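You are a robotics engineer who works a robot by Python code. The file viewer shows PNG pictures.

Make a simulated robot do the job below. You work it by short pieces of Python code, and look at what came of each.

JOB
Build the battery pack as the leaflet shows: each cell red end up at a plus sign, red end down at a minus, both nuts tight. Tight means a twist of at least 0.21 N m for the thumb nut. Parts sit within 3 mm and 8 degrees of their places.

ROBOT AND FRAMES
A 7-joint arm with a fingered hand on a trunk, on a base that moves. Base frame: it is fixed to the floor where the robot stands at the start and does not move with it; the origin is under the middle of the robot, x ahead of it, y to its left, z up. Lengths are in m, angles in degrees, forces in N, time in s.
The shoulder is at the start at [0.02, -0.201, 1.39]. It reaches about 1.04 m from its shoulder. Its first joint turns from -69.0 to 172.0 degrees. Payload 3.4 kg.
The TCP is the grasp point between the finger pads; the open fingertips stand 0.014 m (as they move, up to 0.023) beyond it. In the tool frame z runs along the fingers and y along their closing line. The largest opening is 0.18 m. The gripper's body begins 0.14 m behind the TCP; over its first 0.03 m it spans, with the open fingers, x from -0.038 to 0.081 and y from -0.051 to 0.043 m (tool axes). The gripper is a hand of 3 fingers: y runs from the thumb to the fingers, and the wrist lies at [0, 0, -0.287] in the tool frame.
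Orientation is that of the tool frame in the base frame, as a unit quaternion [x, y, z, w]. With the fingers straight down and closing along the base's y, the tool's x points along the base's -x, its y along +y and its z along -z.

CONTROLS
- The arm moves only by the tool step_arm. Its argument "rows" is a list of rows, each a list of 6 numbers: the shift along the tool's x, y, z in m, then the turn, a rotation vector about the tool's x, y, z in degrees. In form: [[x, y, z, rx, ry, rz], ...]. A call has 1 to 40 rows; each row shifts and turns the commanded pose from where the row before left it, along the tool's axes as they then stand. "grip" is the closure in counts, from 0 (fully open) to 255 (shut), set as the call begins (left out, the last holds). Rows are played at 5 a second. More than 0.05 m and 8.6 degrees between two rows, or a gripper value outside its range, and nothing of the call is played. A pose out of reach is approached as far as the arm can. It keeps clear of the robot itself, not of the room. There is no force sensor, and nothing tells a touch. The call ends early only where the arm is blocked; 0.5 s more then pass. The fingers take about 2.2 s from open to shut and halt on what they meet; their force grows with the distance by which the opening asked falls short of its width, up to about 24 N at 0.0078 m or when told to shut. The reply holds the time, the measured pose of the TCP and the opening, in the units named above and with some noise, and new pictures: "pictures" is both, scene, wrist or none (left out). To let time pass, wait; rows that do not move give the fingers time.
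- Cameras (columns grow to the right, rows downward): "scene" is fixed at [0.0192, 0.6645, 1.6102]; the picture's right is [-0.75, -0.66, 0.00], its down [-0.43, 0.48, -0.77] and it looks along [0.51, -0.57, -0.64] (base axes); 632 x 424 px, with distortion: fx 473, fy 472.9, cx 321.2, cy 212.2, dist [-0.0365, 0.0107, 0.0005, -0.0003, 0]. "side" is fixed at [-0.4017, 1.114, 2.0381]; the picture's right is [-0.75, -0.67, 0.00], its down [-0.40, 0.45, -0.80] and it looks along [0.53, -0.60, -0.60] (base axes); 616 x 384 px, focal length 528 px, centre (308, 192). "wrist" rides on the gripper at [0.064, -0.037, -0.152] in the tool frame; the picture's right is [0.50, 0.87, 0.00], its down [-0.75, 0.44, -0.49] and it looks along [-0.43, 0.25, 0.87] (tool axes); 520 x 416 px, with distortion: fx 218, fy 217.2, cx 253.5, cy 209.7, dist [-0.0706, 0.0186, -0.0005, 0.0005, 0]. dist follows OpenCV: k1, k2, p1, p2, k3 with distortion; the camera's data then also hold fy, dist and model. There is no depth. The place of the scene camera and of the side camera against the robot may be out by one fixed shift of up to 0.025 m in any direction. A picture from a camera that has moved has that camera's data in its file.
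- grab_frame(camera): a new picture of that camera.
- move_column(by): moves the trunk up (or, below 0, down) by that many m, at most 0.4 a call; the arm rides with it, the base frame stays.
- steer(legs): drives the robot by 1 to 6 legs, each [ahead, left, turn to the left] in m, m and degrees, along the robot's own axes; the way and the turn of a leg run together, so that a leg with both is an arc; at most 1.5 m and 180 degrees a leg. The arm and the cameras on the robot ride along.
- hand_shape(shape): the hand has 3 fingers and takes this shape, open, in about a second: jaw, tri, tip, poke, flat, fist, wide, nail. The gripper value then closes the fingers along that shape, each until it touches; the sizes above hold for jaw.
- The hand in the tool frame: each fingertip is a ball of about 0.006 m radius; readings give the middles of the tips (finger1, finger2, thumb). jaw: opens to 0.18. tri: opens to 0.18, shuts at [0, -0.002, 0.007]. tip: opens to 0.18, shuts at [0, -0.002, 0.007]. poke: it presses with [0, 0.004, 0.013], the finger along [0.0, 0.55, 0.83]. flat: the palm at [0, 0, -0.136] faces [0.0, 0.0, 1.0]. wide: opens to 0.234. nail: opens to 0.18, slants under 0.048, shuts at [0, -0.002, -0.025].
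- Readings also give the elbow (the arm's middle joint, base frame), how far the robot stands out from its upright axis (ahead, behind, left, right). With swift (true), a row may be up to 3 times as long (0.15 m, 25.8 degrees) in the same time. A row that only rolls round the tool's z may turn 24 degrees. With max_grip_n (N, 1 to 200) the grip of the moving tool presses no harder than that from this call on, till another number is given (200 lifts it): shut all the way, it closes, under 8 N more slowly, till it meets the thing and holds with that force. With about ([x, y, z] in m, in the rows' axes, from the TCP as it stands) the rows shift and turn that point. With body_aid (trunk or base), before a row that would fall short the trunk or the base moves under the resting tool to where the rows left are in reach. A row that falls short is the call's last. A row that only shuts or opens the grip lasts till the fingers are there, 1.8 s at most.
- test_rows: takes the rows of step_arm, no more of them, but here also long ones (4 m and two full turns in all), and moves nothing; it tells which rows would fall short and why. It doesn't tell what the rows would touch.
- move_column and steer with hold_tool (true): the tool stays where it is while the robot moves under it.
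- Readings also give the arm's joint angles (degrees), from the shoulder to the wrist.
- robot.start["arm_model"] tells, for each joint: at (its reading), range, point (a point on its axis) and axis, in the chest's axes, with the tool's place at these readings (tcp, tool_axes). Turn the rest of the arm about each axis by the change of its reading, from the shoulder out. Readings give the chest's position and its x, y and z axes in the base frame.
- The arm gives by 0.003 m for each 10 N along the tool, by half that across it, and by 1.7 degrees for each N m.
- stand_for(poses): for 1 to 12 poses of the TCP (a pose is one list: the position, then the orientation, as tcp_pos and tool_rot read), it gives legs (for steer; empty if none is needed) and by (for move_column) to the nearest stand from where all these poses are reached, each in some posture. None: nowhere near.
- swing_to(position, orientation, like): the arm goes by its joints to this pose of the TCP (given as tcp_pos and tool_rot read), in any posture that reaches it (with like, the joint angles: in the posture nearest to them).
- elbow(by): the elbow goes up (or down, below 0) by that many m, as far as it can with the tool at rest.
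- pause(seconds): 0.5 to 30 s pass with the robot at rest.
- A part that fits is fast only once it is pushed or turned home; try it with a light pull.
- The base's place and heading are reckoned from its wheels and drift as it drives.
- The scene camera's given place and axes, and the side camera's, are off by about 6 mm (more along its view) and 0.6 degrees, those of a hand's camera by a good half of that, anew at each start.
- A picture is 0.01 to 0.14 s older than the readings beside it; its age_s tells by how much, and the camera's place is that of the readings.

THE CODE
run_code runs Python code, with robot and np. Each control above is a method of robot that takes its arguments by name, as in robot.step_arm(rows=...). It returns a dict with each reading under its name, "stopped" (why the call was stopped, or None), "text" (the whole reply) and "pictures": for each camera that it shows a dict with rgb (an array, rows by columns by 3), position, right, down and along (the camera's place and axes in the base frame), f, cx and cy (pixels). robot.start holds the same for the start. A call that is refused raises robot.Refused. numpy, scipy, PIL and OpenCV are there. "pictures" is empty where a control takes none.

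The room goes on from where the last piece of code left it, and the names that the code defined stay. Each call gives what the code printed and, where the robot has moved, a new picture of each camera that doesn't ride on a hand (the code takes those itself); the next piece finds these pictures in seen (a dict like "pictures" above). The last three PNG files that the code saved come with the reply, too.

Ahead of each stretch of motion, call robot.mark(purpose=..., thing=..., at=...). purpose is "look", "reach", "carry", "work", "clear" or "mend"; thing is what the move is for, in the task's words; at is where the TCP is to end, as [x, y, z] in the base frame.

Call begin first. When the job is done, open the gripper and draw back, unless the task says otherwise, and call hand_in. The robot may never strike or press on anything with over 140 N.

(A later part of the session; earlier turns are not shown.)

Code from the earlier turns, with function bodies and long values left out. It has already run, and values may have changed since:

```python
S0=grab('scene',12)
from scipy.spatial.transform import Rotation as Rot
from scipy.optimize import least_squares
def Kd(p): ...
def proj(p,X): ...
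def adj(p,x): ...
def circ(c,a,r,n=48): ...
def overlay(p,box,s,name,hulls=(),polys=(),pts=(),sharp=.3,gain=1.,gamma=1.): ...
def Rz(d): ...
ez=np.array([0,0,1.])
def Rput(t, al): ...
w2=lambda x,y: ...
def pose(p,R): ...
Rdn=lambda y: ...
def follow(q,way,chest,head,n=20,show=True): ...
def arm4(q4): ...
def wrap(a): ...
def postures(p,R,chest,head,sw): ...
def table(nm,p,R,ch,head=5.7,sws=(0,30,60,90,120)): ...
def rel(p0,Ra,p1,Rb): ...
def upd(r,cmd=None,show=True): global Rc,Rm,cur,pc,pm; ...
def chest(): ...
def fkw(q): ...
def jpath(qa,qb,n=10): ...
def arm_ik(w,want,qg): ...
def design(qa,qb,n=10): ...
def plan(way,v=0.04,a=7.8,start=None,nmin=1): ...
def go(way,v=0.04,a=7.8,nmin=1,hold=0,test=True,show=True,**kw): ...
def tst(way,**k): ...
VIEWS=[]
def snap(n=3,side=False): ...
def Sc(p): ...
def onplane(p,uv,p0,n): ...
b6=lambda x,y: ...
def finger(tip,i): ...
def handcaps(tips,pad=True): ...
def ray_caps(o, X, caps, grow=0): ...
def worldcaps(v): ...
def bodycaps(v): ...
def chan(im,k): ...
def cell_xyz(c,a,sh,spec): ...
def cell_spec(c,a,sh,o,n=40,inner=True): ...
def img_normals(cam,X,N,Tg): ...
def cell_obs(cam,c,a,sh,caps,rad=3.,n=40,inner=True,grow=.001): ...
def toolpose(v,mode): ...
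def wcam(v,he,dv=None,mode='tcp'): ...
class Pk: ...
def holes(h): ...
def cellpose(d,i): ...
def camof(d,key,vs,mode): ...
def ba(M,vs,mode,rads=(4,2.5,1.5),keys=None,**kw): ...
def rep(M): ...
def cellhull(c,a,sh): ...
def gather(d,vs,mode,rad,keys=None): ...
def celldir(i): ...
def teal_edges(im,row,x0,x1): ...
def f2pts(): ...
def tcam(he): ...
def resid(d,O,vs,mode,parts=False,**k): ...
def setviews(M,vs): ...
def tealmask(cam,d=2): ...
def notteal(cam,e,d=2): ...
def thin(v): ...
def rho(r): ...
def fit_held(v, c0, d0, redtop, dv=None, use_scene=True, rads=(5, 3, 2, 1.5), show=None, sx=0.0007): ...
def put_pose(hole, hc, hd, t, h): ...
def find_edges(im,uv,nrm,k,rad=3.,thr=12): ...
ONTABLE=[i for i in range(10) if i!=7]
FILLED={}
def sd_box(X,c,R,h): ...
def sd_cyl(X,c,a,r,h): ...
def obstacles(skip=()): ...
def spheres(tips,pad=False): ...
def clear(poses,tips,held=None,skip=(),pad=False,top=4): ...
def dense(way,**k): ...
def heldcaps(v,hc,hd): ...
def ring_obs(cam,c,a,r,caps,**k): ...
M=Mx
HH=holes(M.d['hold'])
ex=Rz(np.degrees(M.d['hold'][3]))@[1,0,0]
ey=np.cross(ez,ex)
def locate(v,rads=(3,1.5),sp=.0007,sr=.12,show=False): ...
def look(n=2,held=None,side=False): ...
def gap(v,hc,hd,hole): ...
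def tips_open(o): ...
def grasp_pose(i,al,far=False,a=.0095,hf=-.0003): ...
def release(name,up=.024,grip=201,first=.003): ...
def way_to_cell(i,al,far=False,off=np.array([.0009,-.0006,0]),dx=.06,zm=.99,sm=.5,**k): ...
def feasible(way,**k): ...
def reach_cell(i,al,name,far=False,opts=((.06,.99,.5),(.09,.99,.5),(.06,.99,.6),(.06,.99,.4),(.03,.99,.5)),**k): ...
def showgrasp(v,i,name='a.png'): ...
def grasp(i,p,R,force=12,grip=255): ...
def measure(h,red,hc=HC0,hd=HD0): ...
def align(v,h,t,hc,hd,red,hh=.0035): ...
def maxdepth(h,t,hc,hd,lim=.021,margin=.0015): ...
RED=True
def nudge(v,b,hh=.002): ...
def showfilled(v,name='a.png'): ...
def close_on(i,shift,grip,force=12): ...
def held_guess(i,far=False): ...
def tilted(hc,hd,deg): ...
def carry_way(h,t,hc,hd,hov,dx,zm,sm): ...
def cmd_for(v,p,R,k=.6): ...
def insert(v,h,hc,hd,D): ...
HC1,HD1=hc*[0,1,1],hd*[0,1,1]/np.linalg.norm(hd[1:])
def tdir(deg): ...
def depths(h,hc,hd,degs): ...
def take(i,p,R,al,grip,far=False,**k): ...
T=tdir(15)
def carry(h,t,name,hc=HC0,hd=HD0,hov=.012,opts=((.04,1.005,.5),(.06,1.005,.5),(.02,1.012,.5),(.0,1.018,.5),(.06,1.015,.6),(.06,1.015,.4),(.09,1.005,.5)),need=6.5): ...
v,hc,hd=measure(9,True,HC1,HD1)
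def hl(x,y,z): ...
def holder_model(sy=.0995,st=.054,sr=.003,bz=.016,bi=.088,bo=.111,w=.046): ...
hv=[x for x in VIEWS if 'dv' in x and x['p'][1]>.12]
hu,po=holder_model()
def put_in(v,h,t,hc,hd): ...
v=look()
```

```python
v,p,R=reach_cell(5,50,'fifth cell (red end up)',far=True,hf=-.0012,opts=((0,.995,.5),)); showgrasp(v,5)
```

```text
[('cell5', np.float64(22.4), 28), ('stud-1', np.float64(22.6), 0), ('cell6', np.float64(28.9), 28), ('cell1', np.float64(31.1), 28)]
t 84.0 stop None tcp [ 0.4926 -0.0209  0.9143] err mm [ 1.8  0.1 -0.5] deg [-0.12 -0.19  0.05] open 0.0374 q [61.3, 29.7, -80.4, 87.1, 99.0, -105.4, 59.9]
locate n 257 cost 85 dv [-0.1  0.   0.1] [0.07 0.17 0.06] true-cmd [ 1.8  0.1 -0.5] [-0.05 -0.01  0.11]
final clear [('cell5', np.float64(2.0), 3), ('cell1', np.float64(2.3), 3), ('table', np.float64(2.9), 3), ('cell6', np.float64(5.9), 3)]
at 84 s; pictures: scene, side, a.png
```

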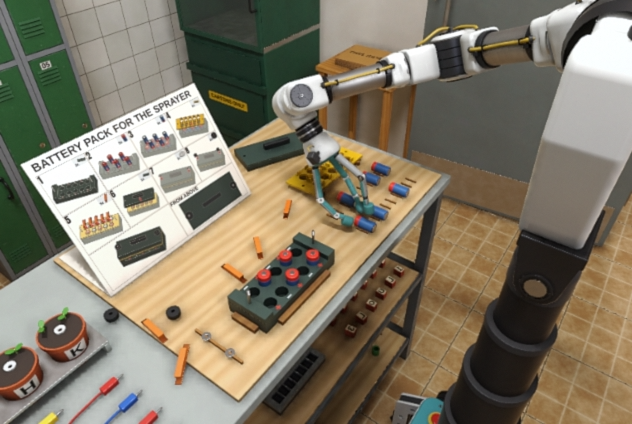

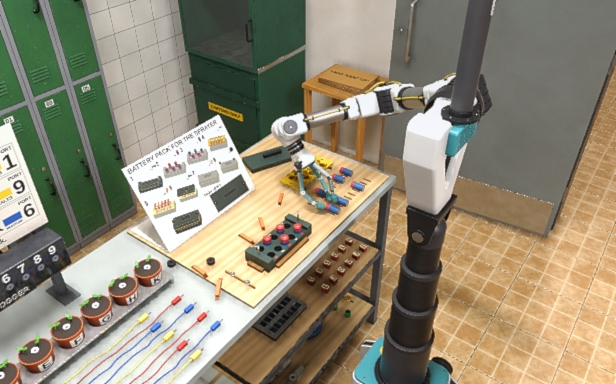

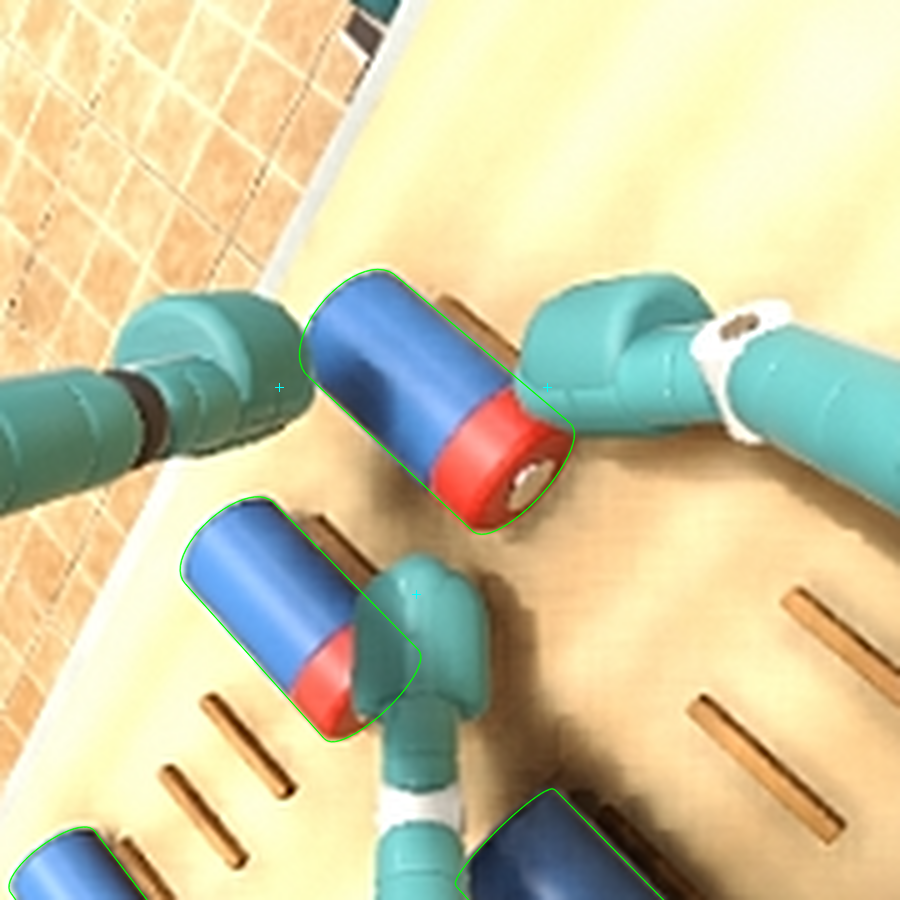

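```python
take(5,p,R,50,233,far=True,hf=-.0012)
T=tdir(40)
carry(5,T,'fifth cell to a plus hole',HC1,HD1,hov=.014,opts=((-.02,1.008,.5),(.0,1.015,.5),(-.04,1.005,.5),(.02,1.018,.5)))
v,hc,hd=measure(5,True,HC1,HD1)
```

```text
locate n 278 cost 91 dv [ 0.2 -0.1 -0.4] [0.01 0.09 0.  ] true-cmd [ 0.9 -0.4  0.1] [-0.28 -0.03 -0.01]
off target mm [-0.1 -0.5  0.4]
t 86.6 stop None tcp [ 0.4846 -0.0203  0.8966] err mm [1.7 0.8 1.4] deg [-0.34 -0.02  0.1 ] open 0.0279 q [62.5, 29.9, -85.0, 86.9, 100.2, -101.5, 59.2]
tips [[0.0157, 0.008, 0.0053], [-0.0172, 0.008, 0.0067], [-0.0007, -0.0158, 0.0053]]
[('block1', np.float64(7.4), 36), ('holder', np.float64(13.7), 36), ('stud1', np.float64(23.6), 36), ('in1', np.float64(30.9), 36)]
t 90.3 stop None tcp [0.4534 0.2873 0.9524] err mm [ 0.4 -1.2 -1. ] deg [-0.06 -0.18  0.3 ] open 0.0238 q [62.4, 14.7, -109.1, 123.1, 19.3, -77.8, 80.5]
tips [[0.0165, 0.0085, 0.006], [-0.0159, 0.0082, 0.0057], [0.0001, -0.0115, 0.0059]]
locate n 25 cost 3 dv [-0.2  1.2  0.1] [0.04 0.02 0.  ] true-cmd [ 0.1  0.1 -0.9] [-0.02 -0.16  0.31]
held c [ 0.4  0.8 18.6] tilt yz 35.6 xz 1.1 n [120] cost 12 sd [0.1 0.1 0.3 2.9 4.3] sc [0. 0. 0.]
held c [ 0.4  0.8 18.7] tilt yz 35.8 xz 1.2 n [120, 23] cost 33 sd [0.1 0.1 0.3 2.9 4.2] sc [1.  0.  0.9]
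cell foot - hole (mm) [-0.9 -0.  13. ] lean deg [-1.8 -0.3]
at 90 s; pictures: scene, side, a.png
```

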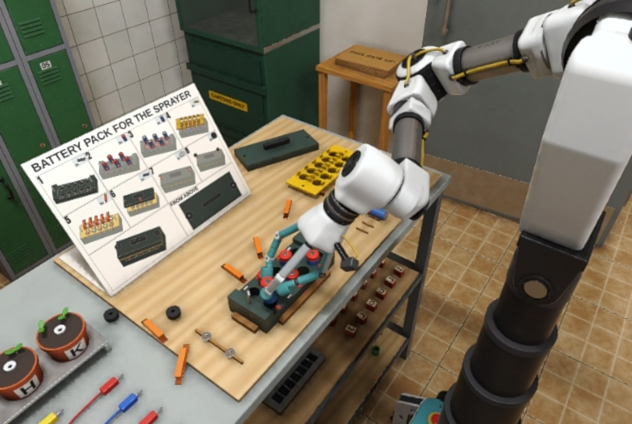

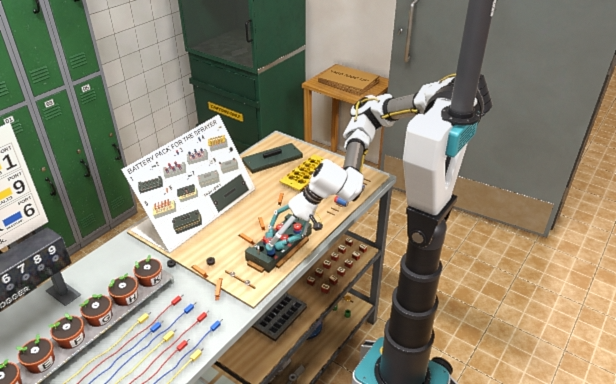

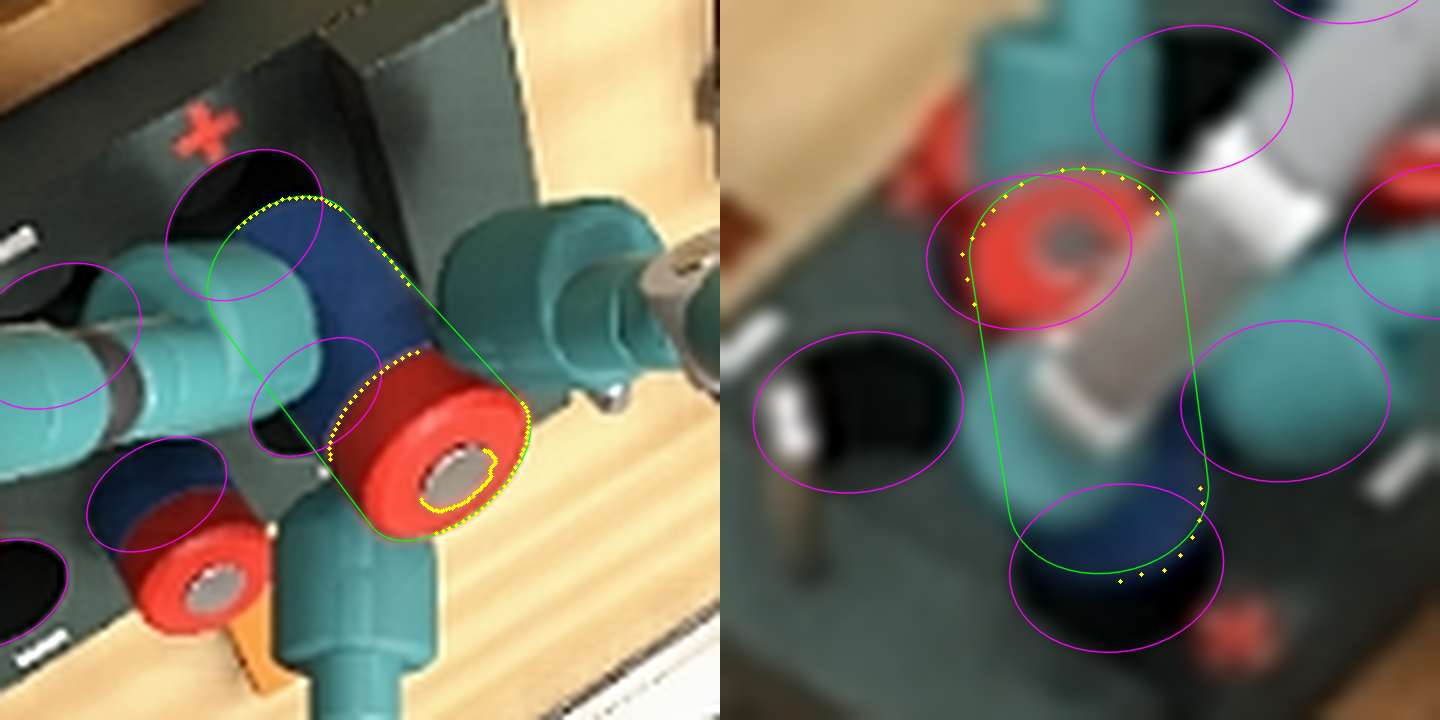

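```python
SIGN=['-','+','-','+','-','+','-','+','-','+']
G=np.array([.0415,.0055,.0015,.005,.0013])
def sign_pts(i,g,Hs=None):
    Hs=holes(M.d['hold']) if Hs is None else Hs
    c=Hs[i]+ex*(g[0]-M.d['hold'][5]/2)*(1 if i<5 else -1)+ez*.0002; X=[];N=[]
    if SIGN[i]=='-':
        for s in (1,-1):
            for u in (-.6,0,.6): X.append(c+ex*s*g[2]+ey*u*g[1]); N.append(ex*s)
            X+= [c+ey*s*g[1]]*2; N+=[ey*s]*2
    else:
        for a,b in ((ex,ey),(ey,ex)):
            for s in (1,-1):
                X.append(c+a*s*g[3]); N.append(a*s)
                for t in (1,-1): X.append(c+a*s*g[3]*.65+b*t*g[4]); N.append(b*t)
    return np.array(X),np.array(N)
def sign_obs(cam,i,caps,rad):
    X,N=sign_pts(i,G); o=cam['position']; d=np.linalg.norm(X[0]-o)
    if (X[0]-o)@cam['along']<.6*d or d>.26 or ray_caps(o,X,caps,.003).any(): return None
    uv,nr=img_normals(cam,X,N,np.cross(ez,N)); e,g,_=find_edges(cam['rgbf'],uv,nr,'lum' if SIGN[i]=='-' else 'red',rad)
    g&=notteal(cam,e,3)
    return (g,e[g],nr[g]) if g.mean()>.7 else None
INS={}
def incaps(ids): return [(INS[j][0]-ez*.0,INS[j][0]+ez*.013,.0145) if j in INS else (HH[j],HH[j]+ez*.012,.0155) for j in ids]
def fixcaps(): return [(hl(0,s*.1,.015),hl(0,s*.1,.05),.003) for s in (1,-1)]+[(hl(-.045,s*.095,.007),hl(.045,s*.095,.007),.007) for s in (1,-1)]
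def ins_obs(cam,j,c,a,caps,rad):
    o=cam['position']; d=np.linalg.norm(c-o)
    if (c-o)@cam['along']<.6*d or d>.3: return None
    sp,e,n=cell_obs(cam,c,a,M.d['sh'],caps,rad=rad,n=36,grow=.002); X=cell_xyz(c,a,M.d['sh'],sp)
    ok=(X[:,2]>HH[0][2]+.003)&notteal(cam,e,2)
    if FILLED[j]=='-': ok&=(sp[0]!=3)
    return (tuple(s[ok] for s in sp),e[ok],n[ok]) if ok.sum()>8 else None
def vcaps(v): return worldcaps(v)+[x for x in v['extra'] if x[2]==.016]
# sign geometry from the pictures so far
hv=[x for x in VIEWS if 'dv' in x and x['p'][1]>.12][:-1]
for it in range(2):
    OB=[]
    for x in hv:
        cam=wcam(x,M.d['he'],x['dv'])
        for i in range(10):
            o=sign_obs(cam,i,vcaps(x)+incaps(x.get('filled',{}))+fixcaps(),2.5-it)
            if o: OB.append((cam,i,o))
    o=least_squares(lambda g:rho(np.concatenate([((proj(cam,sign_pts(i,g)[0][m])-e)*n).sum(1) for cam,i,(m,e,n) in OB])/.35),G,x_scale='jac'); G=o.x; print(len(o.fun),o.cost,G*1e3)
def fit_ins(j,show=True):
    up=1 if FILLED[j]=='+' else -1; c0=HH[j]+ez*(-.025+.0237+(0 if up>0 else .0015)); x=np.r_[c0,0,0]
    un=lambda x:(x[:3],up*np.array([x[3],x[4],1])/np.sqrt(1+x[3]**2+x[4]**2))
    vv=[w for w in VIEWS if 'dv' in w and j in w.get('filled',{}) and w['p'][1]>.12]
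    for rad in (3,1.5):
        OB=[]
        for w in vv:
            cam=wcam(w,M.d['he'],w['dv']); ob=ins_obs(cam,j,*un(x),vcaps(w)+incaps([k for k in w['filled'] if k!=j])+fixcaps(),rad)
            if ob: OB.append((cam,ob))
        if not OB: return
        o=least_squares(lambda x:np.concatenate([rho((((proj(cam,cell_xyz(*un(x),M.d['sh'],sp))-e)*n).sum(1)+M.d['bias'][1]*(sp[0]<3))/.35) for cam,(sp,e,n) in OB]+[(x[:2]-c0[:2])/.0006,[(x[2]-c0[2])/.002],x[3:]/.004]),x,x_scale='jac'); x=o.x
    INS[j]=un(x)
    if show: print('cell in',j,FILLED[j],'views',len(OB),'n',len(o.fun),'cost %.0f'%o.cost,'off mm',np.round((x[:3]-HH[j])*1e3,1),'lean',np.round(np.degrees(x[3:]),1))
for j in FILLED: fit_ins(j)
def locate(v,rads=(3,1.5),sp=.0007,sr=.12,ins=True):
    d=dict(M.d); d['dv']=np.zeros((1,6))
    for rad in rads:
        O=gather(d,[v],'tcp',rad,keys=[0]); cam=wcam(v,d['he'],d['dv'][0]); P=[]; fl=v.get('filled',{})
        for i in range(10):
            o=sign_obs(cam,i,vcaps(v)+incaps(fl)+fixcaps(),min(rad,2.5))
            if o: P.append((sign_pts(i,G)[0][o[0]],o[1],o[2],0,.35))
            if ins and i in INS and i in fl:
                o=ins_obs(cam,i,*INS[i],vcaps(v)+incaps([k for k in fl if k!=i])+fixcaps(),rad)
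                if o: P.append((cell_xyz(*INS[i],d['sh'],o[0]),o[1],o[2],d['bias'][1]*(o[0][0]<3),.7))
        def rs(x):
            d['dv']=x[None]; r=resid(d,O,[v],'tcp',parts=True) if O else [np.zeros(1)]; cam=wcam(v,d['he'],x)
            r=r+[(((proj(cam,X)-e)*n).sum(1)+b)/s for X,e,n,b,s in P]
            return np.r_[rho(np.concatenate(r)),x[:3]/sp,x[3:]/np.radians(sr)]
        o=least_squares(rs,d['dv'][0],x_scale='jac'); d['dv']=o.x[None]
    v['dv']=o.x; v['pt']=v['p']+o.x[:3]; v['Rt']=Rot.from_rotvec(o.x[3:]).as_matrix()@v['R']
    print('locate n',len(o.fun)-6,'cost %.0f'%o.cost,'dv',np.round(o.x[:3]*1e3,1),np.round(np.degrees(o.x[3:]),2),'true-cmd',np.round((v['pt']-v['pc'])*1e3,1),np.round(np.degrees(Rot.from_matrix(v['Rt']@v['Rc'].T).as_rotvec()),2))
    return o.x
v=VIEWS[-1]; locate(v); hc,hd=fit_held(v,hc,hd,True,dv=v['dv'],rads=(2,1.5),show='a.png'); gap(v,hc,hd,HH[5])
```

```text
912 128.51846482820685 [41.6977  5.2055  1.5     5.2294  1.5797]
912 123.7591542413081 [41.7051  5.2039  1.5016  5.245   1.5986]
cell in 1 + views 13 n 690 cost 100 off mm [-0.6 -0.1  0.1] lean [-0.2 -0. ]
cell in 3 + views 7 n 252 cost 31 off mm [-0.3  0.8  0.1] lean [-0.1  0. ]
cell in 7 + views 6 n 341 cost 56 off mm [-0.7  0.   0.4] lean [-0.4 -0.3]
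cell in 9 + views 2 n 64 cost 10 off mm [-1.2  0.4  0.6] lean [-0.2  0. ]
locate n 201 cost 11 dv [-0.2  1.2  0. ] [0.01 0.1  0.05] true-cmd [ 0.2  0.1 -1. ] [-0.05 -0.08  0.35]
held c [ 0.4  0.8 18.7] tilt yz 35.8 xz 1.2 n [120, 24] cost 34 sd [0.1 0.1 0.3 2.9 4.2] sc [1.  0.1 0.8]
cell foot - hole (mm) [-0.9 -0.  13. ] lean deg [-1.9 -0.3]
at 90 s; pictures: a.png
```

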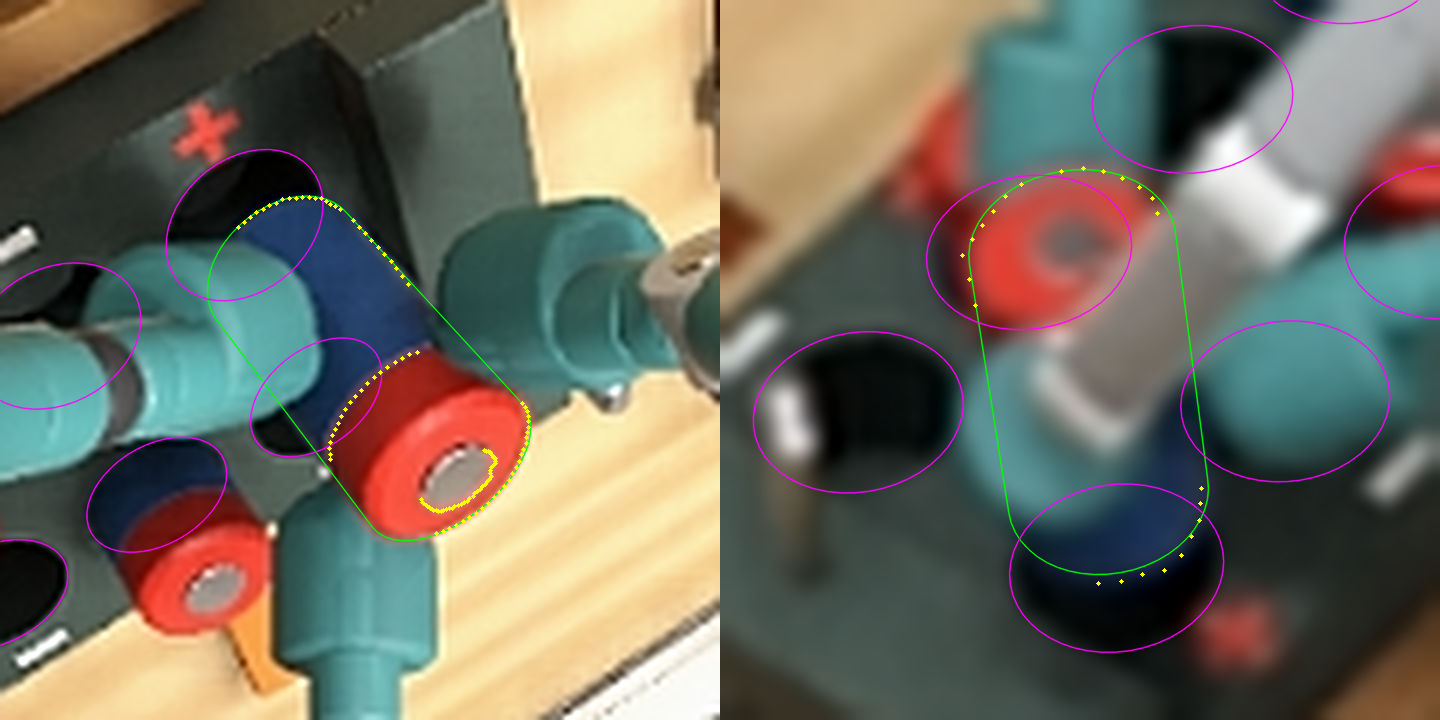

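```python
v=put_in(v,5,T,hc,hd)
```

```text
limit 0.013 [('block1', np.float64(6.0), 0), ('holder', np.float64(7.7), 0)] [('holder', np.float64(1.0), 0), ('block1', np.float64(6.4), 0)]
depth 0.012
locate n 179 cost 12 dv [-1.  -0.   0.7] [-0.03  0.08  0.02] true-cmd [ 0.1  0.4 -1.1] [-0.15  0.    0.16]
held c [ 0.5  0.7 18.3] tilt yz 36.0 xz 1.0 n [122, 20] cost 30 sd [0.1 0.1 0.3 2.8 4.2] sc [ 1.2 -0.3  1.1]
cell foot - hole (mm) [-0.3 -0.1  3.4] lean deg [-0.  -0.4]
t 93.0 stop None tcp [0.4547 0.2892 0.9265] err mm [ 1.8  0.7 -1.5] deg [ 0.02 -0.03  0.18] open 0.0253 q [59.3, 14.2, -111.2, 120.0, 13.7, -77.0, 81.8]
locate n 181 cost 14 dv [-1.   0.2 -0.2] [-0.08  0.12  0.09] true-cmd [ 0.7  0.9 -1.7] [-0.06  0.09  0.27]
held c [-0.5  1.4 20.4] tilt yz 36.2 xz 0.0 n [95] cost 8 sd [ 0.4  0.4  0.8 10.3 10.9] sc [0. 0. 0.]
top moved in hand mm [-0.7  0.8  2.2] tips [[0.0165, 0.0085, 0.006], [-0.0159, 0.0082, 0.0057], [0.0005, -0.0122, 0.0051]]
cell foot - hole (mm) [  0.5   0.6 -12.6] lean deg [-0.1 -0.3]
at 93 s; pictures: scene, side, a.png, b.png
```

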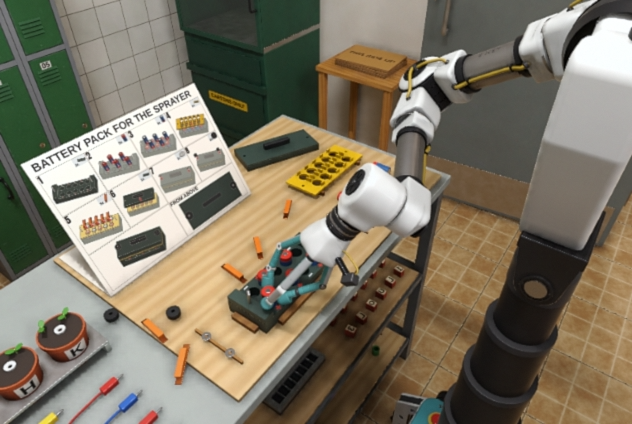

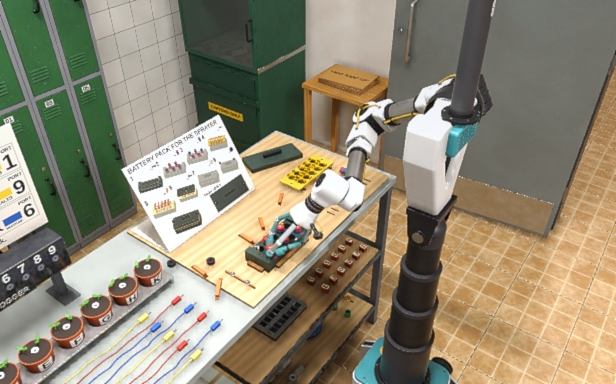

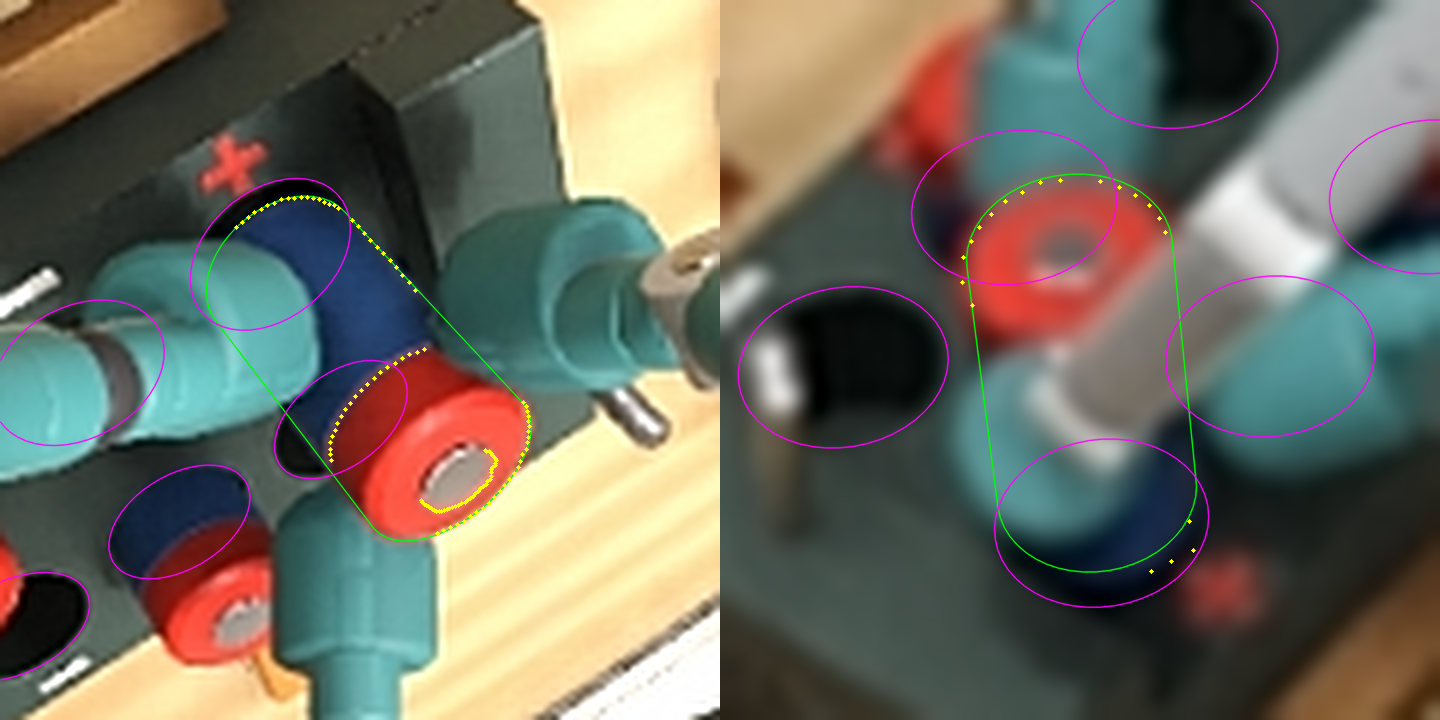

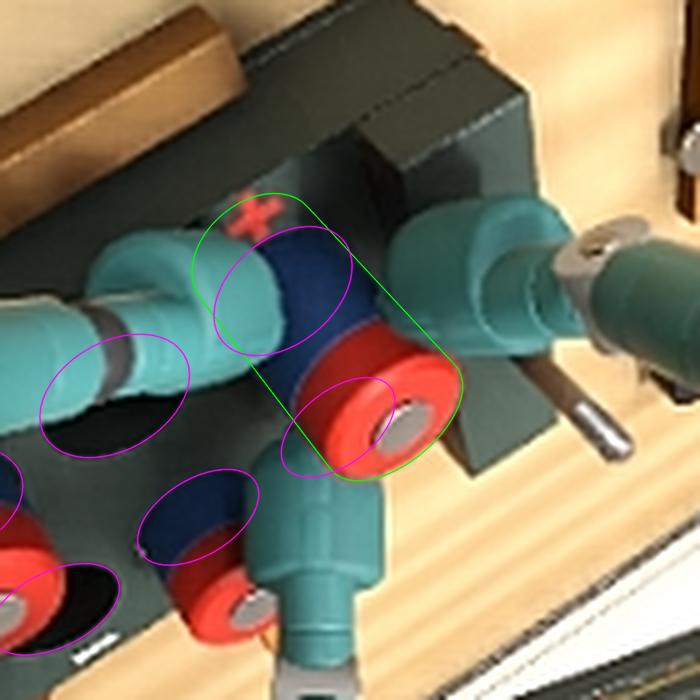

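```python
release('fifth cell'); FILLED[5]='+'
v=look(); locate(v); showfilled(v,'c.png'); fit_ins(5)
CELLTOP=.0255
HD2=np.array([0,-np.sin(np.radians(23)),np.cos(np.radians(23))]); HC2=np.array([0,.0035,.021])
TIPS0=np.array([[.0163,.009,.0065],[-.0163,.009,.0065],[0,-.009,.0055]])
keep=dict(FILLED)
for h,degs in ((0,(20,30,38,45,55)),(2,(25,32,38,45,52)),(4,(-38,-20,0,20,50,70,90,110,130,150)),(6,(10,25,38,50)),(8,(10,25,38,50))):
    print(h,depths(h,HC2,HD2,degs)); FILLED[h]='-'
FILLED.clear(); FILLED.update(keep)
```

```text
t 94.7 stop None tcp [0.4544 0.2882 0.9518] err mm [ 1.5 -0.3 -0.2] deg [-0.12 -0.08  0.13] open 0.0382 q [61.5, 14.1, -109.8, 123.1, 16.4, -79.6, 81.9]
locate n 208 cost 13 dv [-1.3  0.9 -0.4] [0.07 0.06 0.09] true-cmd [ 0.2  0.6 -0.5] [-0.05 -0.02  0.22]
cell in 5 + views 1 n 56 cost 10 off mm [-0.6  0.   0.1] lean [-0.1 -0.1]
0 {20: 0, 30: 0, 38: 0, 45: 0, 55: 0}
2 {25: 0, 32: 10, 38: 12, 45: 16, 52: 10}
4 {-38: 0, -20: 0, 0: 0, 20: 0, 50: 0, 70: 0, 90: 0, 110: 0, 130: 0, 150: 0}
6 {10: 8, 25: 9, 38: 12, 50: 19}
8 {10: 8, 25: 9, 38: 12, 50: 19}
at 95 s; pictures: scene, side, c.png
```

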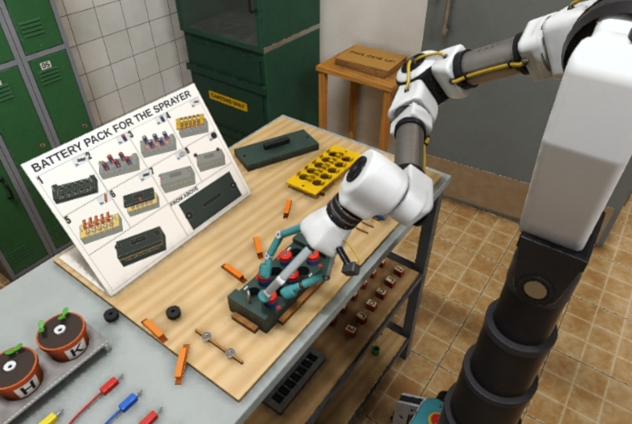

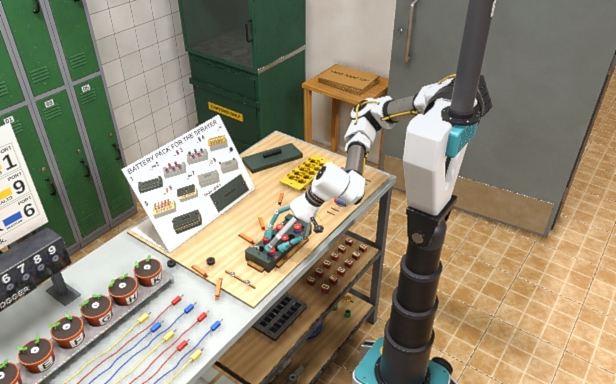

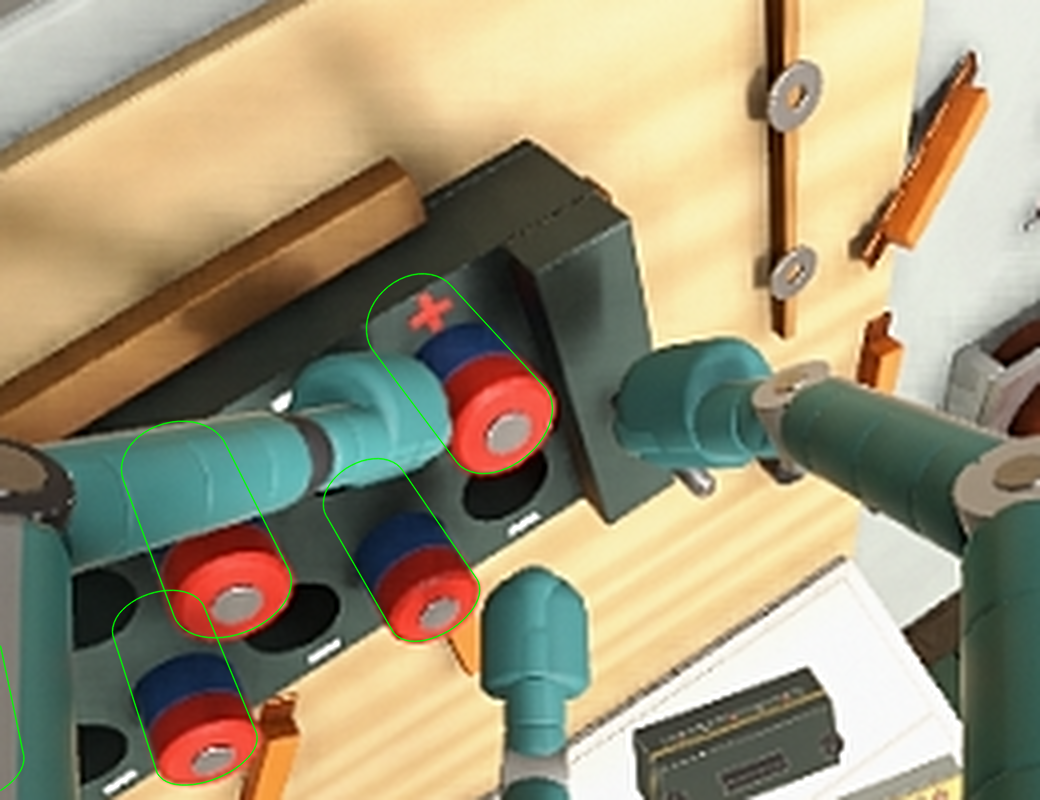

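```python
def obstacles(skip=()):
    d=M.d; hc_=d['hold'][:3]; Rh=Rz(np.degrees(d['hold'][3])); zt=d['cz'][0]-.0126; H=holes(d['hold'])
    O={'table':lambda X:sd_box(X,np.array([.70,.3,zt-.02]),Rh,np.array([.335,.68,.02])),
       'holder':lambda X:sd_box(X,hc_-ez*.015,Rh,np.array([.048,.112,.015])),
       'plate':lambda X:sd_box(X,np.array([.689,-.131,.885]),Rh,np.array([.048,.112,.016]))}
    for s in (1,-1):
        O['block%d'%s]=lambda X,s=s:sd_box(X,hc_+Rh@[0,s*.1,.007],Rh,np.array([.048,.012,.0075]))
        O['stud%d'%s]=lambda X,s=s:sd_cyl(X,hc_+Rh@[0,s*.1,.03],ez,.0026,.021)
    for i in ONTABLE: O['cell%d'%i]=lambda X,i=i:sd_cyl(X,*cellpose(d,i),.0126,.0245)
    for i in FILLED: O['in%d'%i]=lambda X,i=i:sd_cyl(X,H[i]+ez*(.0245-.024),ez,.0128,.024)
    for k,fn in globals().get('EXTRA',{}).items(): O[k]=fn
    return {k:v for k,v in O.items() if k not in skip}
def scan(h,hc,hd,degs,D=.010,op=.034):
    for dg in degs:
        t=tdir(dg); P=[put_pose(HH[h],hc,hd,t,z) for z in (-D,-D+.005,-D+.012,-D+.02,-D+.03)]
        c1=clear(P,TIPS0,top=2); c2=clear([(p+ez*.002,R) for p,R in P],tips_open(op),top=2)
        if min(c1[0][1],c2[0][1])>-2: print(h,dg,[(k,float(x)) for k,x,_ in c1],[(k,float(x)) for k,x,_ in c2])
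scan(0,HC2,HD2,range(-60,200,8)); scan(4,HC2,HD2,range(-60,200,8))
```

```text
0 -28 [('in5', 3.6), ('in1', 3.9)] [('block1', 0.3), ('in5', 1.9)]
0 28 [('stud1', -1.0), ('in1', 3.5)] [('stud1', -0.4), ('in5', 1.9)]
0 52 [('in1', 2.3), ('stud1', 2.5)] [('stud1', 0.5), ('in1', 2.3)]
0 60 [('in1', -1.1), ('stud1', 6.9)] [('in1', -1.9), ('in7', 3.6)]
0 124 [('in1', 0.6), ('block1', 12.1)] [('in1', 0.2), ('in5', 10.8)]
0 132 [('in1', 4.0), ('block1', 11.1)] [('in1', 4.4), ('block1', 11.7)]
0 140 [('in1', 5.9), ('block1', 10.4)] [('in1', 7.8), ('block1', 11.3)]
0 148 [('in1', 4.2), ('block1', 9.8)] [('in1', 5.6), ('block1', 11.1)]
0 156 [('in1', 2.8), ('block1', 9.4)] [('in1', 3.7), ('block1', 11.1)]
0 164 [('in1', 1.8), ('block1', 9.2)] [('in1', 2.3), ('block1', 11.1)]
0 172 [('in1', 1.2), ('block1', 9.1)] [('in1', 1.5), ('block1', 11.1)]
0 180 [('in1', 1.0), ('block1', 9.0)] [('in1', 1.2), ('stud1', 11.1)]
0 188 [('in1', 1.3), ('stud1', 8.2)] [('in1', 1.2), ('stud1', 6.4)]
0 196 [('in1', 2.0), ('stud1', 3.8)] [('in1', 1.3), ('stud1', 1.8)]
4 -60 [('in3', -1.1), ('stud-1', 6.9)] [('in3', -1.9), ('in7', 3.6)]
4 -52 [('in3', 2.3), ('stud-1', 2.5)] [('stud-1', 0.5), ('in3', 2.3)]
4 -28 [('stud-1', -1.0), ('in3', 3.5)] [('stud-1', -0.4), ('in9', 1.9)]
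4 28 [('in9', 3.6), ('in3', 3.9)] [('block-1', 0.3), ('in9', 1.9)]
4 164 [('in3', 2.0), ('stud-1', 3.8)] [('in3', 1.3), ('stud-1', 1.8)]
4 172 [('in3', 1.3), ('stud-1', 8.2)] [('in3', 1.2), ('stud-1', 6.4)]
4 180 [('in3', 1.0), ('block-1', 9.0)] [('in3', 1.2), ('stud-1', 11.1)]
4 188 [('in3', 1.2), ('block-1', 9.1)] [('in3', 1.5), ('block-1', 11.1)]
4 196 [('in3', 1.8), ('block-1', 9.2)] [('in3', 2.3), ('block-1', 11.1)]
at 95 s; pictures: none, as the robot has not moved
```

```python
scan(4,HC2,HD2,range(204,240,6),D=.012)
scan(2,HC2,HD2,list(range(32,60,6))+list(range(122,160,6)),D=.012)
FILLED.update({0:'-',2:'-',4:'-'})
scan(6,HC2,HD2,range(32,66,6),D=.012)
FILLED.clear(); FILLED.update(keep)
for i in (6,8): print(i,clear([grasp_pose(i,28,hf=-.0012)],tips_open(.038)))
```

```text
4 204 [('in3', 1.9), ('block-1', 7.5)] [('in3', 2.3), ('block-1', 9.1)]
4 210 [('in3', 3.0), ('block-1', 7.8)] [('in3', 3.9), ('block-1', 9.1)]
4 216 [('in3', 4.3), ('block-1', 8.3)] [('in3', 5.7), ('block-1', 9.2)]
4 222 [('in3', 5.8), ('block-1', 8.8)] [('in3', 7.5), ('block-1', 9.4)]
4 228 [('in3', 3.9), ('block-1', 9.4)] [('in3', 4.4), ('block-1', 9.7)]
4 234 [('in3', 1.2), ('block-1', 10.2)] [('in3', 1.3), ('holder', 9.9)]
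2 32 [('in3', 3.4), ('in1', 3.9)] [('in1', 1.5), ('in3', 4.4)]
2 38 [('in3', 4.8), ('in1', 5.4)] [('in1', 2.9), ('in3', 6.3)]
2 44 [('in3', 5.7), ('in1', 6.9)] [('in1', 4.6), ('in9', 5.8)]
2 50 [('in3', 3.1), ('in1', 8.5)] [('in9', 2.6), ('in3', 3.4)]
2 56 [('in3', 0.2), ('in9', 9.8)] [('in3', 0.2), ('in9', 1.5)]
2 122 [('in3', -0.8), ('in1', 10.7)] [('in3', -0.8), ('in1', 9.0)]
2 128 [('in3', 2.2), ('in1', 9.0)] [('in3', 2.3), ('in1', 7.1)]
2 134 [('in3', 4.8), ('in1', 7.4)] [('in1', 5.2), ('in3', 5.4)]
2 140 [('in3', 5.3), ('in1', 5.9)] [('in1', 3.5), ('in3', 6.9)]
2 146 [('in3', 3.9), ('in1', 4.4)] [('in1', 1.9), ('in3', 5.0)]
2 152 [('in3', 2.6), ('in1', 3.1)] [('in1', 0.7), ('in3', 3.3)]
2 158 [('in3', 1.6), ('in1', 1.9)] [('in1', -0.1), ('in3', 1.8)]
6 32 [('in7', 3.4), ('in5', 3.9)] [('in5', 1.5), ('in7', 4.4)]
6 38 [('in7', 4.8), ('in5', 5.4)] [('in5', 2.9), ('in7', 6.3)]
6 44 [('in7', 5.7), ('in5', 6.9)] [('in5', 4.6), ('in7', 6.4)]
6 50 [('in7', 3.1), ('in5', 8.5)] [('in7', 3.4), ('in5', 6.4)]
6 56 [('in7', 0.2), ('in5', 10.1)] [('in7', 0.2), ('in5', 8.4)]
6 [('table', np.float64(2.0), 0), ('cell6', np.float64(3.5), 0), ('cell8', np.float64(50.5), 0), ('cell1', np.float64(54.6), 0)]
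8 [('table', np.float64(2.0), 0), ('cell8', np.float64(3.5), 0), ('cell6', np.float64(51.1), 0), ('cell3', np.float64(54.6), 0)]
at 95 s; pictures: none, as the robot has not moved
```

```python
def chocks(X):
    d=np.full(len(X),9.); Rh=Rz(np.degrees(M.d['hold'][3]))
    for i in range(10):
        c,_=cellpose(M.d,i)
        for s in (1,-1): d=np.minimum(d,sd_box(X,c+ey*s*.0105-ez*.011,Rh,np.array([.016,.002,.002])))
    return d
EXTRA={'chocks':chocks}
def reach_cell(i,al,name,far=False,opts=((.06,.992,.5),(.09,.992,.5),(.06,1.,.6),(.06,1.,.4),(.03,1.,.5)),grip=200,**k):
    for dx,zm,sm in opts:
        way,pg,Rg=way_to_cell(i,al,far,off=np.array([-.0005,0,0]),dx=dx,zm=zm,sm=sm,**k)
        ok,txt=feasible(way+[(pg,Rg,.008)]); cl=clear(dense(way)[3:-4],tips_open(.039))
        if ok and cl[0][1]>8: break
        print(dx,zm,sm,txt,cl)
    else: raise Exception('no way')
    print(cl[:2])
    robot.mark(purpose='reach',thing=name,at=[float(x) for x in pg])
    go(way,**({} if abs(cur['opening']-.038)<.0015 else {'grip':grip}))
    v=look(); locate(v); pg,Rg=grasp_pose(i,al,far,**k)
    p,R=cmd_for(v,pg,Rg)
    print('final clear',clear([(v['pt']+(pg-v['pt'])*s,Rg) for s in (.3,.6,.8,1)],tips_open(.039)))
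    return v,p,R
v,p,R=reach_cell(6,28,'sixth cell (red end down)',hf=-.0008); showgrasp(v,6)
```

```text
[('stud-1', np.float64(13.8), 25), ('cell6', np.float64(21.1), 55)]
t 99.4 stop None tcp [ 0.4549 -0.0789  0.917 ] err mm [0.4 0.1 1.7] deg [-0.28 -0.08 -0.01] open 0.0382 q [52.2, 49.1, -141.1, 127.2, -43.6, -97.7, -52.4]
locate n 385 cost 86 dv [-0.   0.6  0.8] [ 0.1   0.04 -0.05] true-cmd [0.4 0.7 2.5] [-0.18 -0.04 -0.06]
final clear [('table', np.float64(2.2), 3), ('cell6', np.float64(3.4), 2), ('chocks', np.float64(4.7), 3), ('cell8', np.float64(50.2), 3)]
at 99 s; pictures: scene, side, a.png
```

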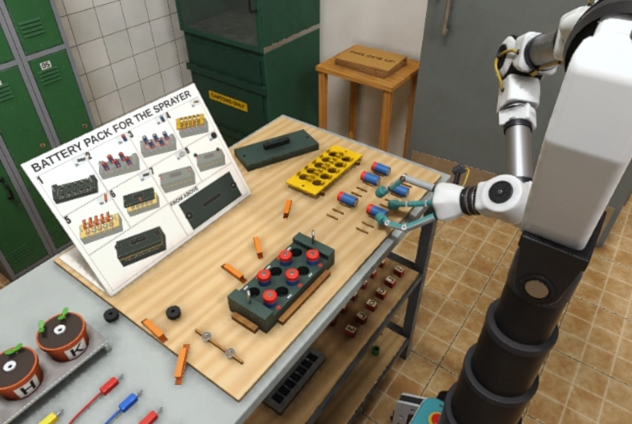

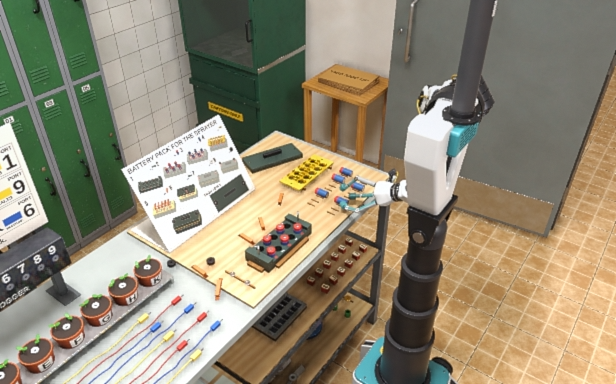

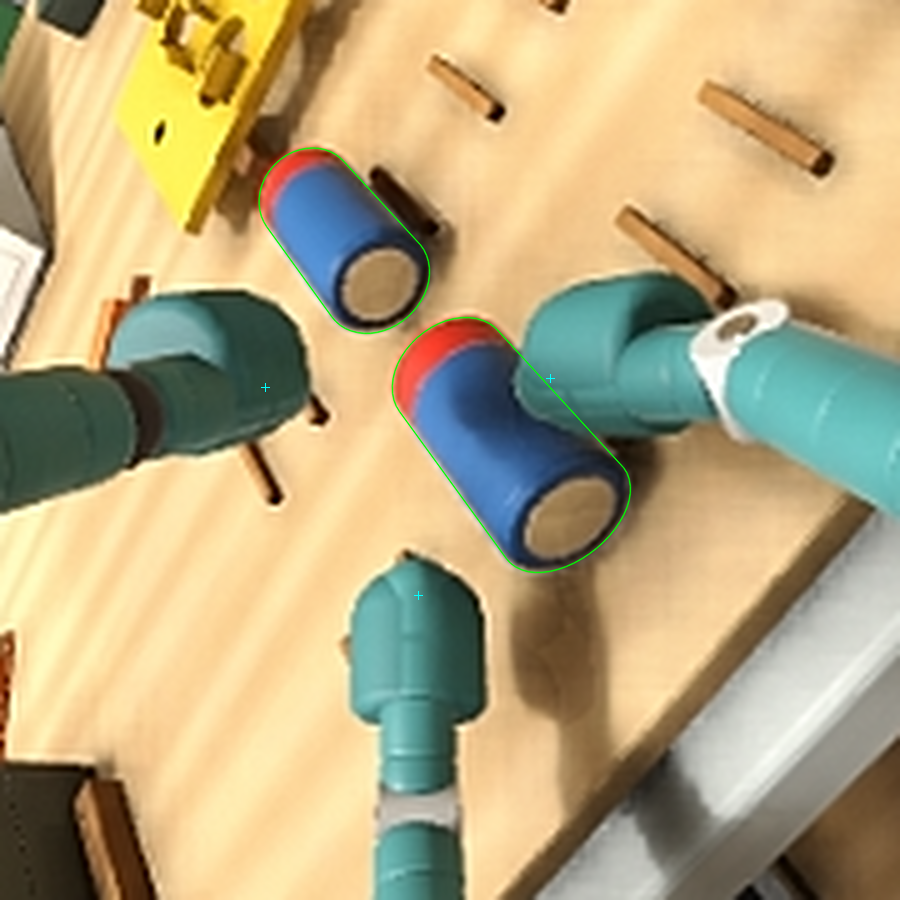

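```python
RED=False
take(6,p,R,28,237,hf=-.0008)
HD2=np.array([0,-np.sin(np.radians(25)),np.cos(np.radians(25))]); HC2=np.array([0,.003,.02])
T=tdir(140)
carry(0,T,'sixth cell to a minus hole',HC2,HD2,hov=.016,opts=((.04,1.008,.5),(.06,1.008,.5),(.02,1.015,.5),(.08,1.008,.5)),need=5)
v,hc,hd=measure(0,RED,HC2,HD2)
```

```text
locate n 347 cost 100 dv [ 0.7  0.2 -1.3] [ 0.    0.07 -0.04] true-cmd [1.1 0.5 1.2] [-0.34  0.01 -0.16]
off target mm [ 0.9 -0.  -0.2]
t 102.1 stop None tcp [ 0.4614 -0.0788  0.8962] err mm [0.7 0.2 2.4] deg [-0.21 -0.05 -0.04] open 0.0211 q [45.9, 50.8, -133.4, 122.8, -45.3, -92.6, -53.9]
tips [[0.0162, 0.0081, 0.0071], [-0.0159, 0.0088, 0.0084], [0.0009, -0.0119, 0.0056]]
[('block1', np.float64(7.6), 39), ('in1', np.float64(8.3), 37), ('holder', np.float64(15.7), 39), ('in5', np.float64(18.7), 39)]
t 106.1 stop None tcp [0.5164 0.294  0.956 ] err mm [ 2.4  0.1 -1. ] deg [-0.07 -0.59 -0.1 ] open 0.0191 q [55.8, 3.3, -67.6, 84.2, 75.5, -93.6, -66.4]
tips [[0.0162, 0.0081, 0.0071], [-0.016, 0.008, 0.0085], [0.0001, -0.0107, 0.0063]]
locate n 290 cost 51 dv [0.3 1.1 0.8] [ 0.06 -0.21  0.07] true-cmd [ 2.7  1.2 -0.2] [-0.01 -0.8  -0.03]
held c [ 0.5  1.5 19.2] tilt yz 21.9 xz 1.2 n [141] cost 31 sd [0.1 0.1 0.4 3.7 3.2] sc [0. 0. 0.]
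held c [ 0.4  1.7 19.8] tilt yz 21.7 xz 1.4 n [141, 32] cost 65 sd [0.1 0.1 0.3 3.6 2.9] sc [-1.1  0.4 -0.8]
cell foot - hole (mm) [ 2.3 -0.  15.1] lean deg [-2.7  0.7]
at 106 s; pictures: scene, side, a.png
```

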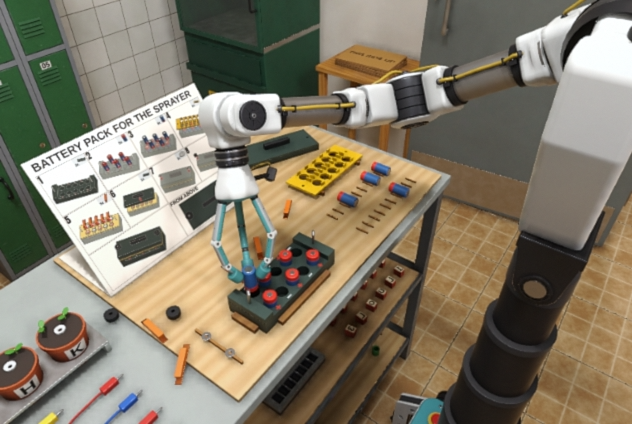

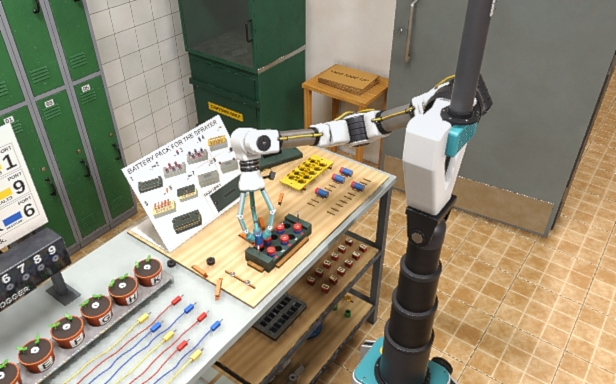

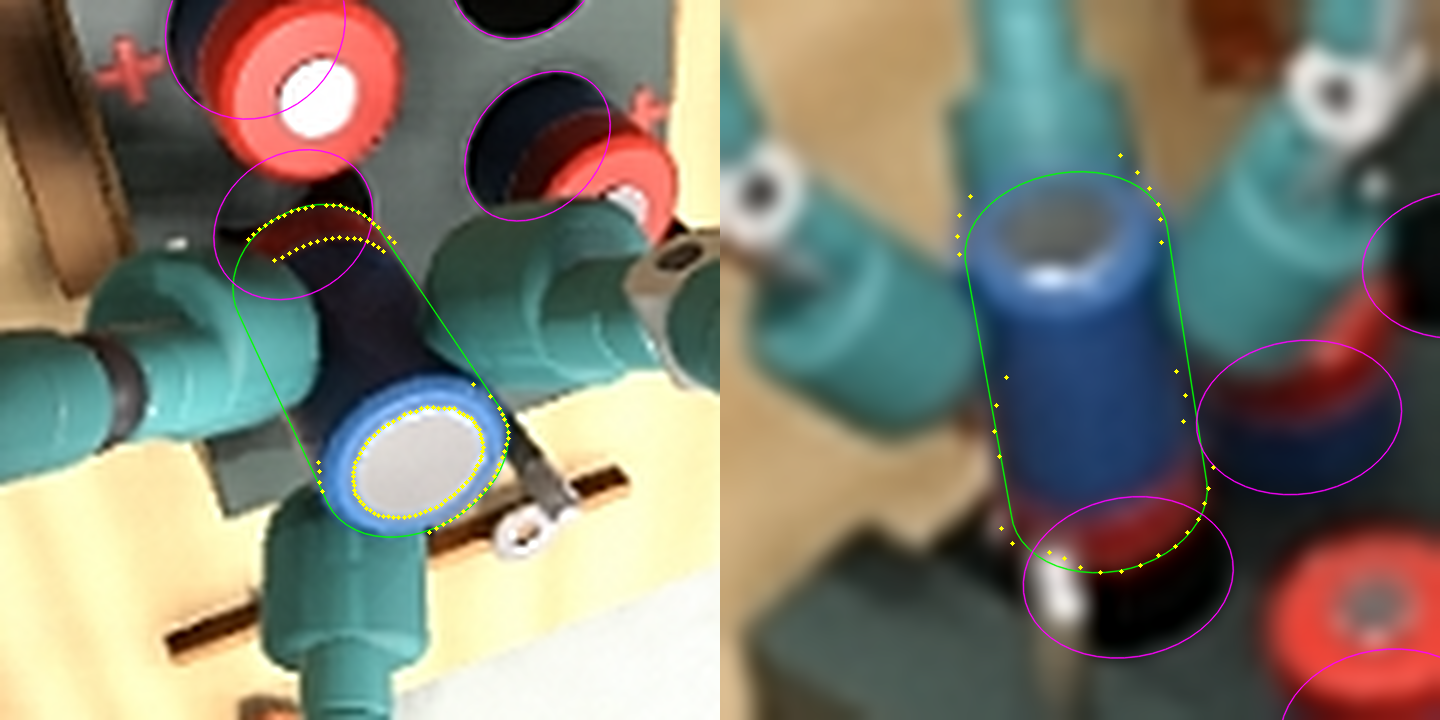

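```python
def maxdepth(h,t,hc,hd,lim=.018,margin=.0025):
    best=None
    for D in np.arange(.006,lim+1e-6,.001):
        p,R=put_pose(HH[h],hc,hd,t,-D); c1=clear([(p,R)],TIPS0); c2=clear([(p+ez*.002,R)],tips_open(.035))
        if min(c1[0][1],c2[0][1])<margin*1e3: print('limit',round(D,3),c1[:2],c2[:2]); break
        best=D
    return best
v=put_in(v,0,T,hc,hd)
```

```text
depth 0.018000000000000002
locate n 281 cost 53 dv [0.7 0.9 0.1] [ 0.02 -0.23 -0.07] true-cmd [1.8 1.3 0.3] [-0.01 -0.44 -0.06]
held c [ 0.1  2.1 20.7] tilt yz 20.7 xz 1.3 n [116, 19] cost 42 sd [0.1 0.2 0.4 5.6 3.5] sc [-1.2 -0.4 -0.5]
cell foot - hole (mm) [-0.6  1.3  3.2] lean deg [-0.8  0.7]
t 108.5 stop None tcp [0.5123 0.294  0.9245] err mm [ 1.   0.6 -0.2] deg [-0.02 -0.21  0.01] open 0.0195 q [53.6, 3.8, -70.3, 84.9, 71.1, -90.7, -66.0]
locate n 259 cost 61 dv [0.9 0.1 0.3] [ 0.02 -0.27 -0.06] true-cmd [1.9 0.7 0.1] [-0.   -0.48 -0.06]
held c [ 0.2  2.  19.6] tilt yz 20.4 xz 0.8 n [104] cost 16 sd [ 0.3  0.2  0.4  6.2 10. ] sc [0. 0. 0.]
top moved in hand mm [ 0.3 -0.2 -1.1] tips [[0.0162, 0.0081, 0.0071], [-0.0156, 0.0087, 0.0076], [-0.0003, -0.0122, 0.0063]]
cell foot - hole (mm) [  0.2  -0.5 -18.2] lean deg [-0.8  0.7]
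at 109 s; pictures: scene, side, a.png, b.png
```

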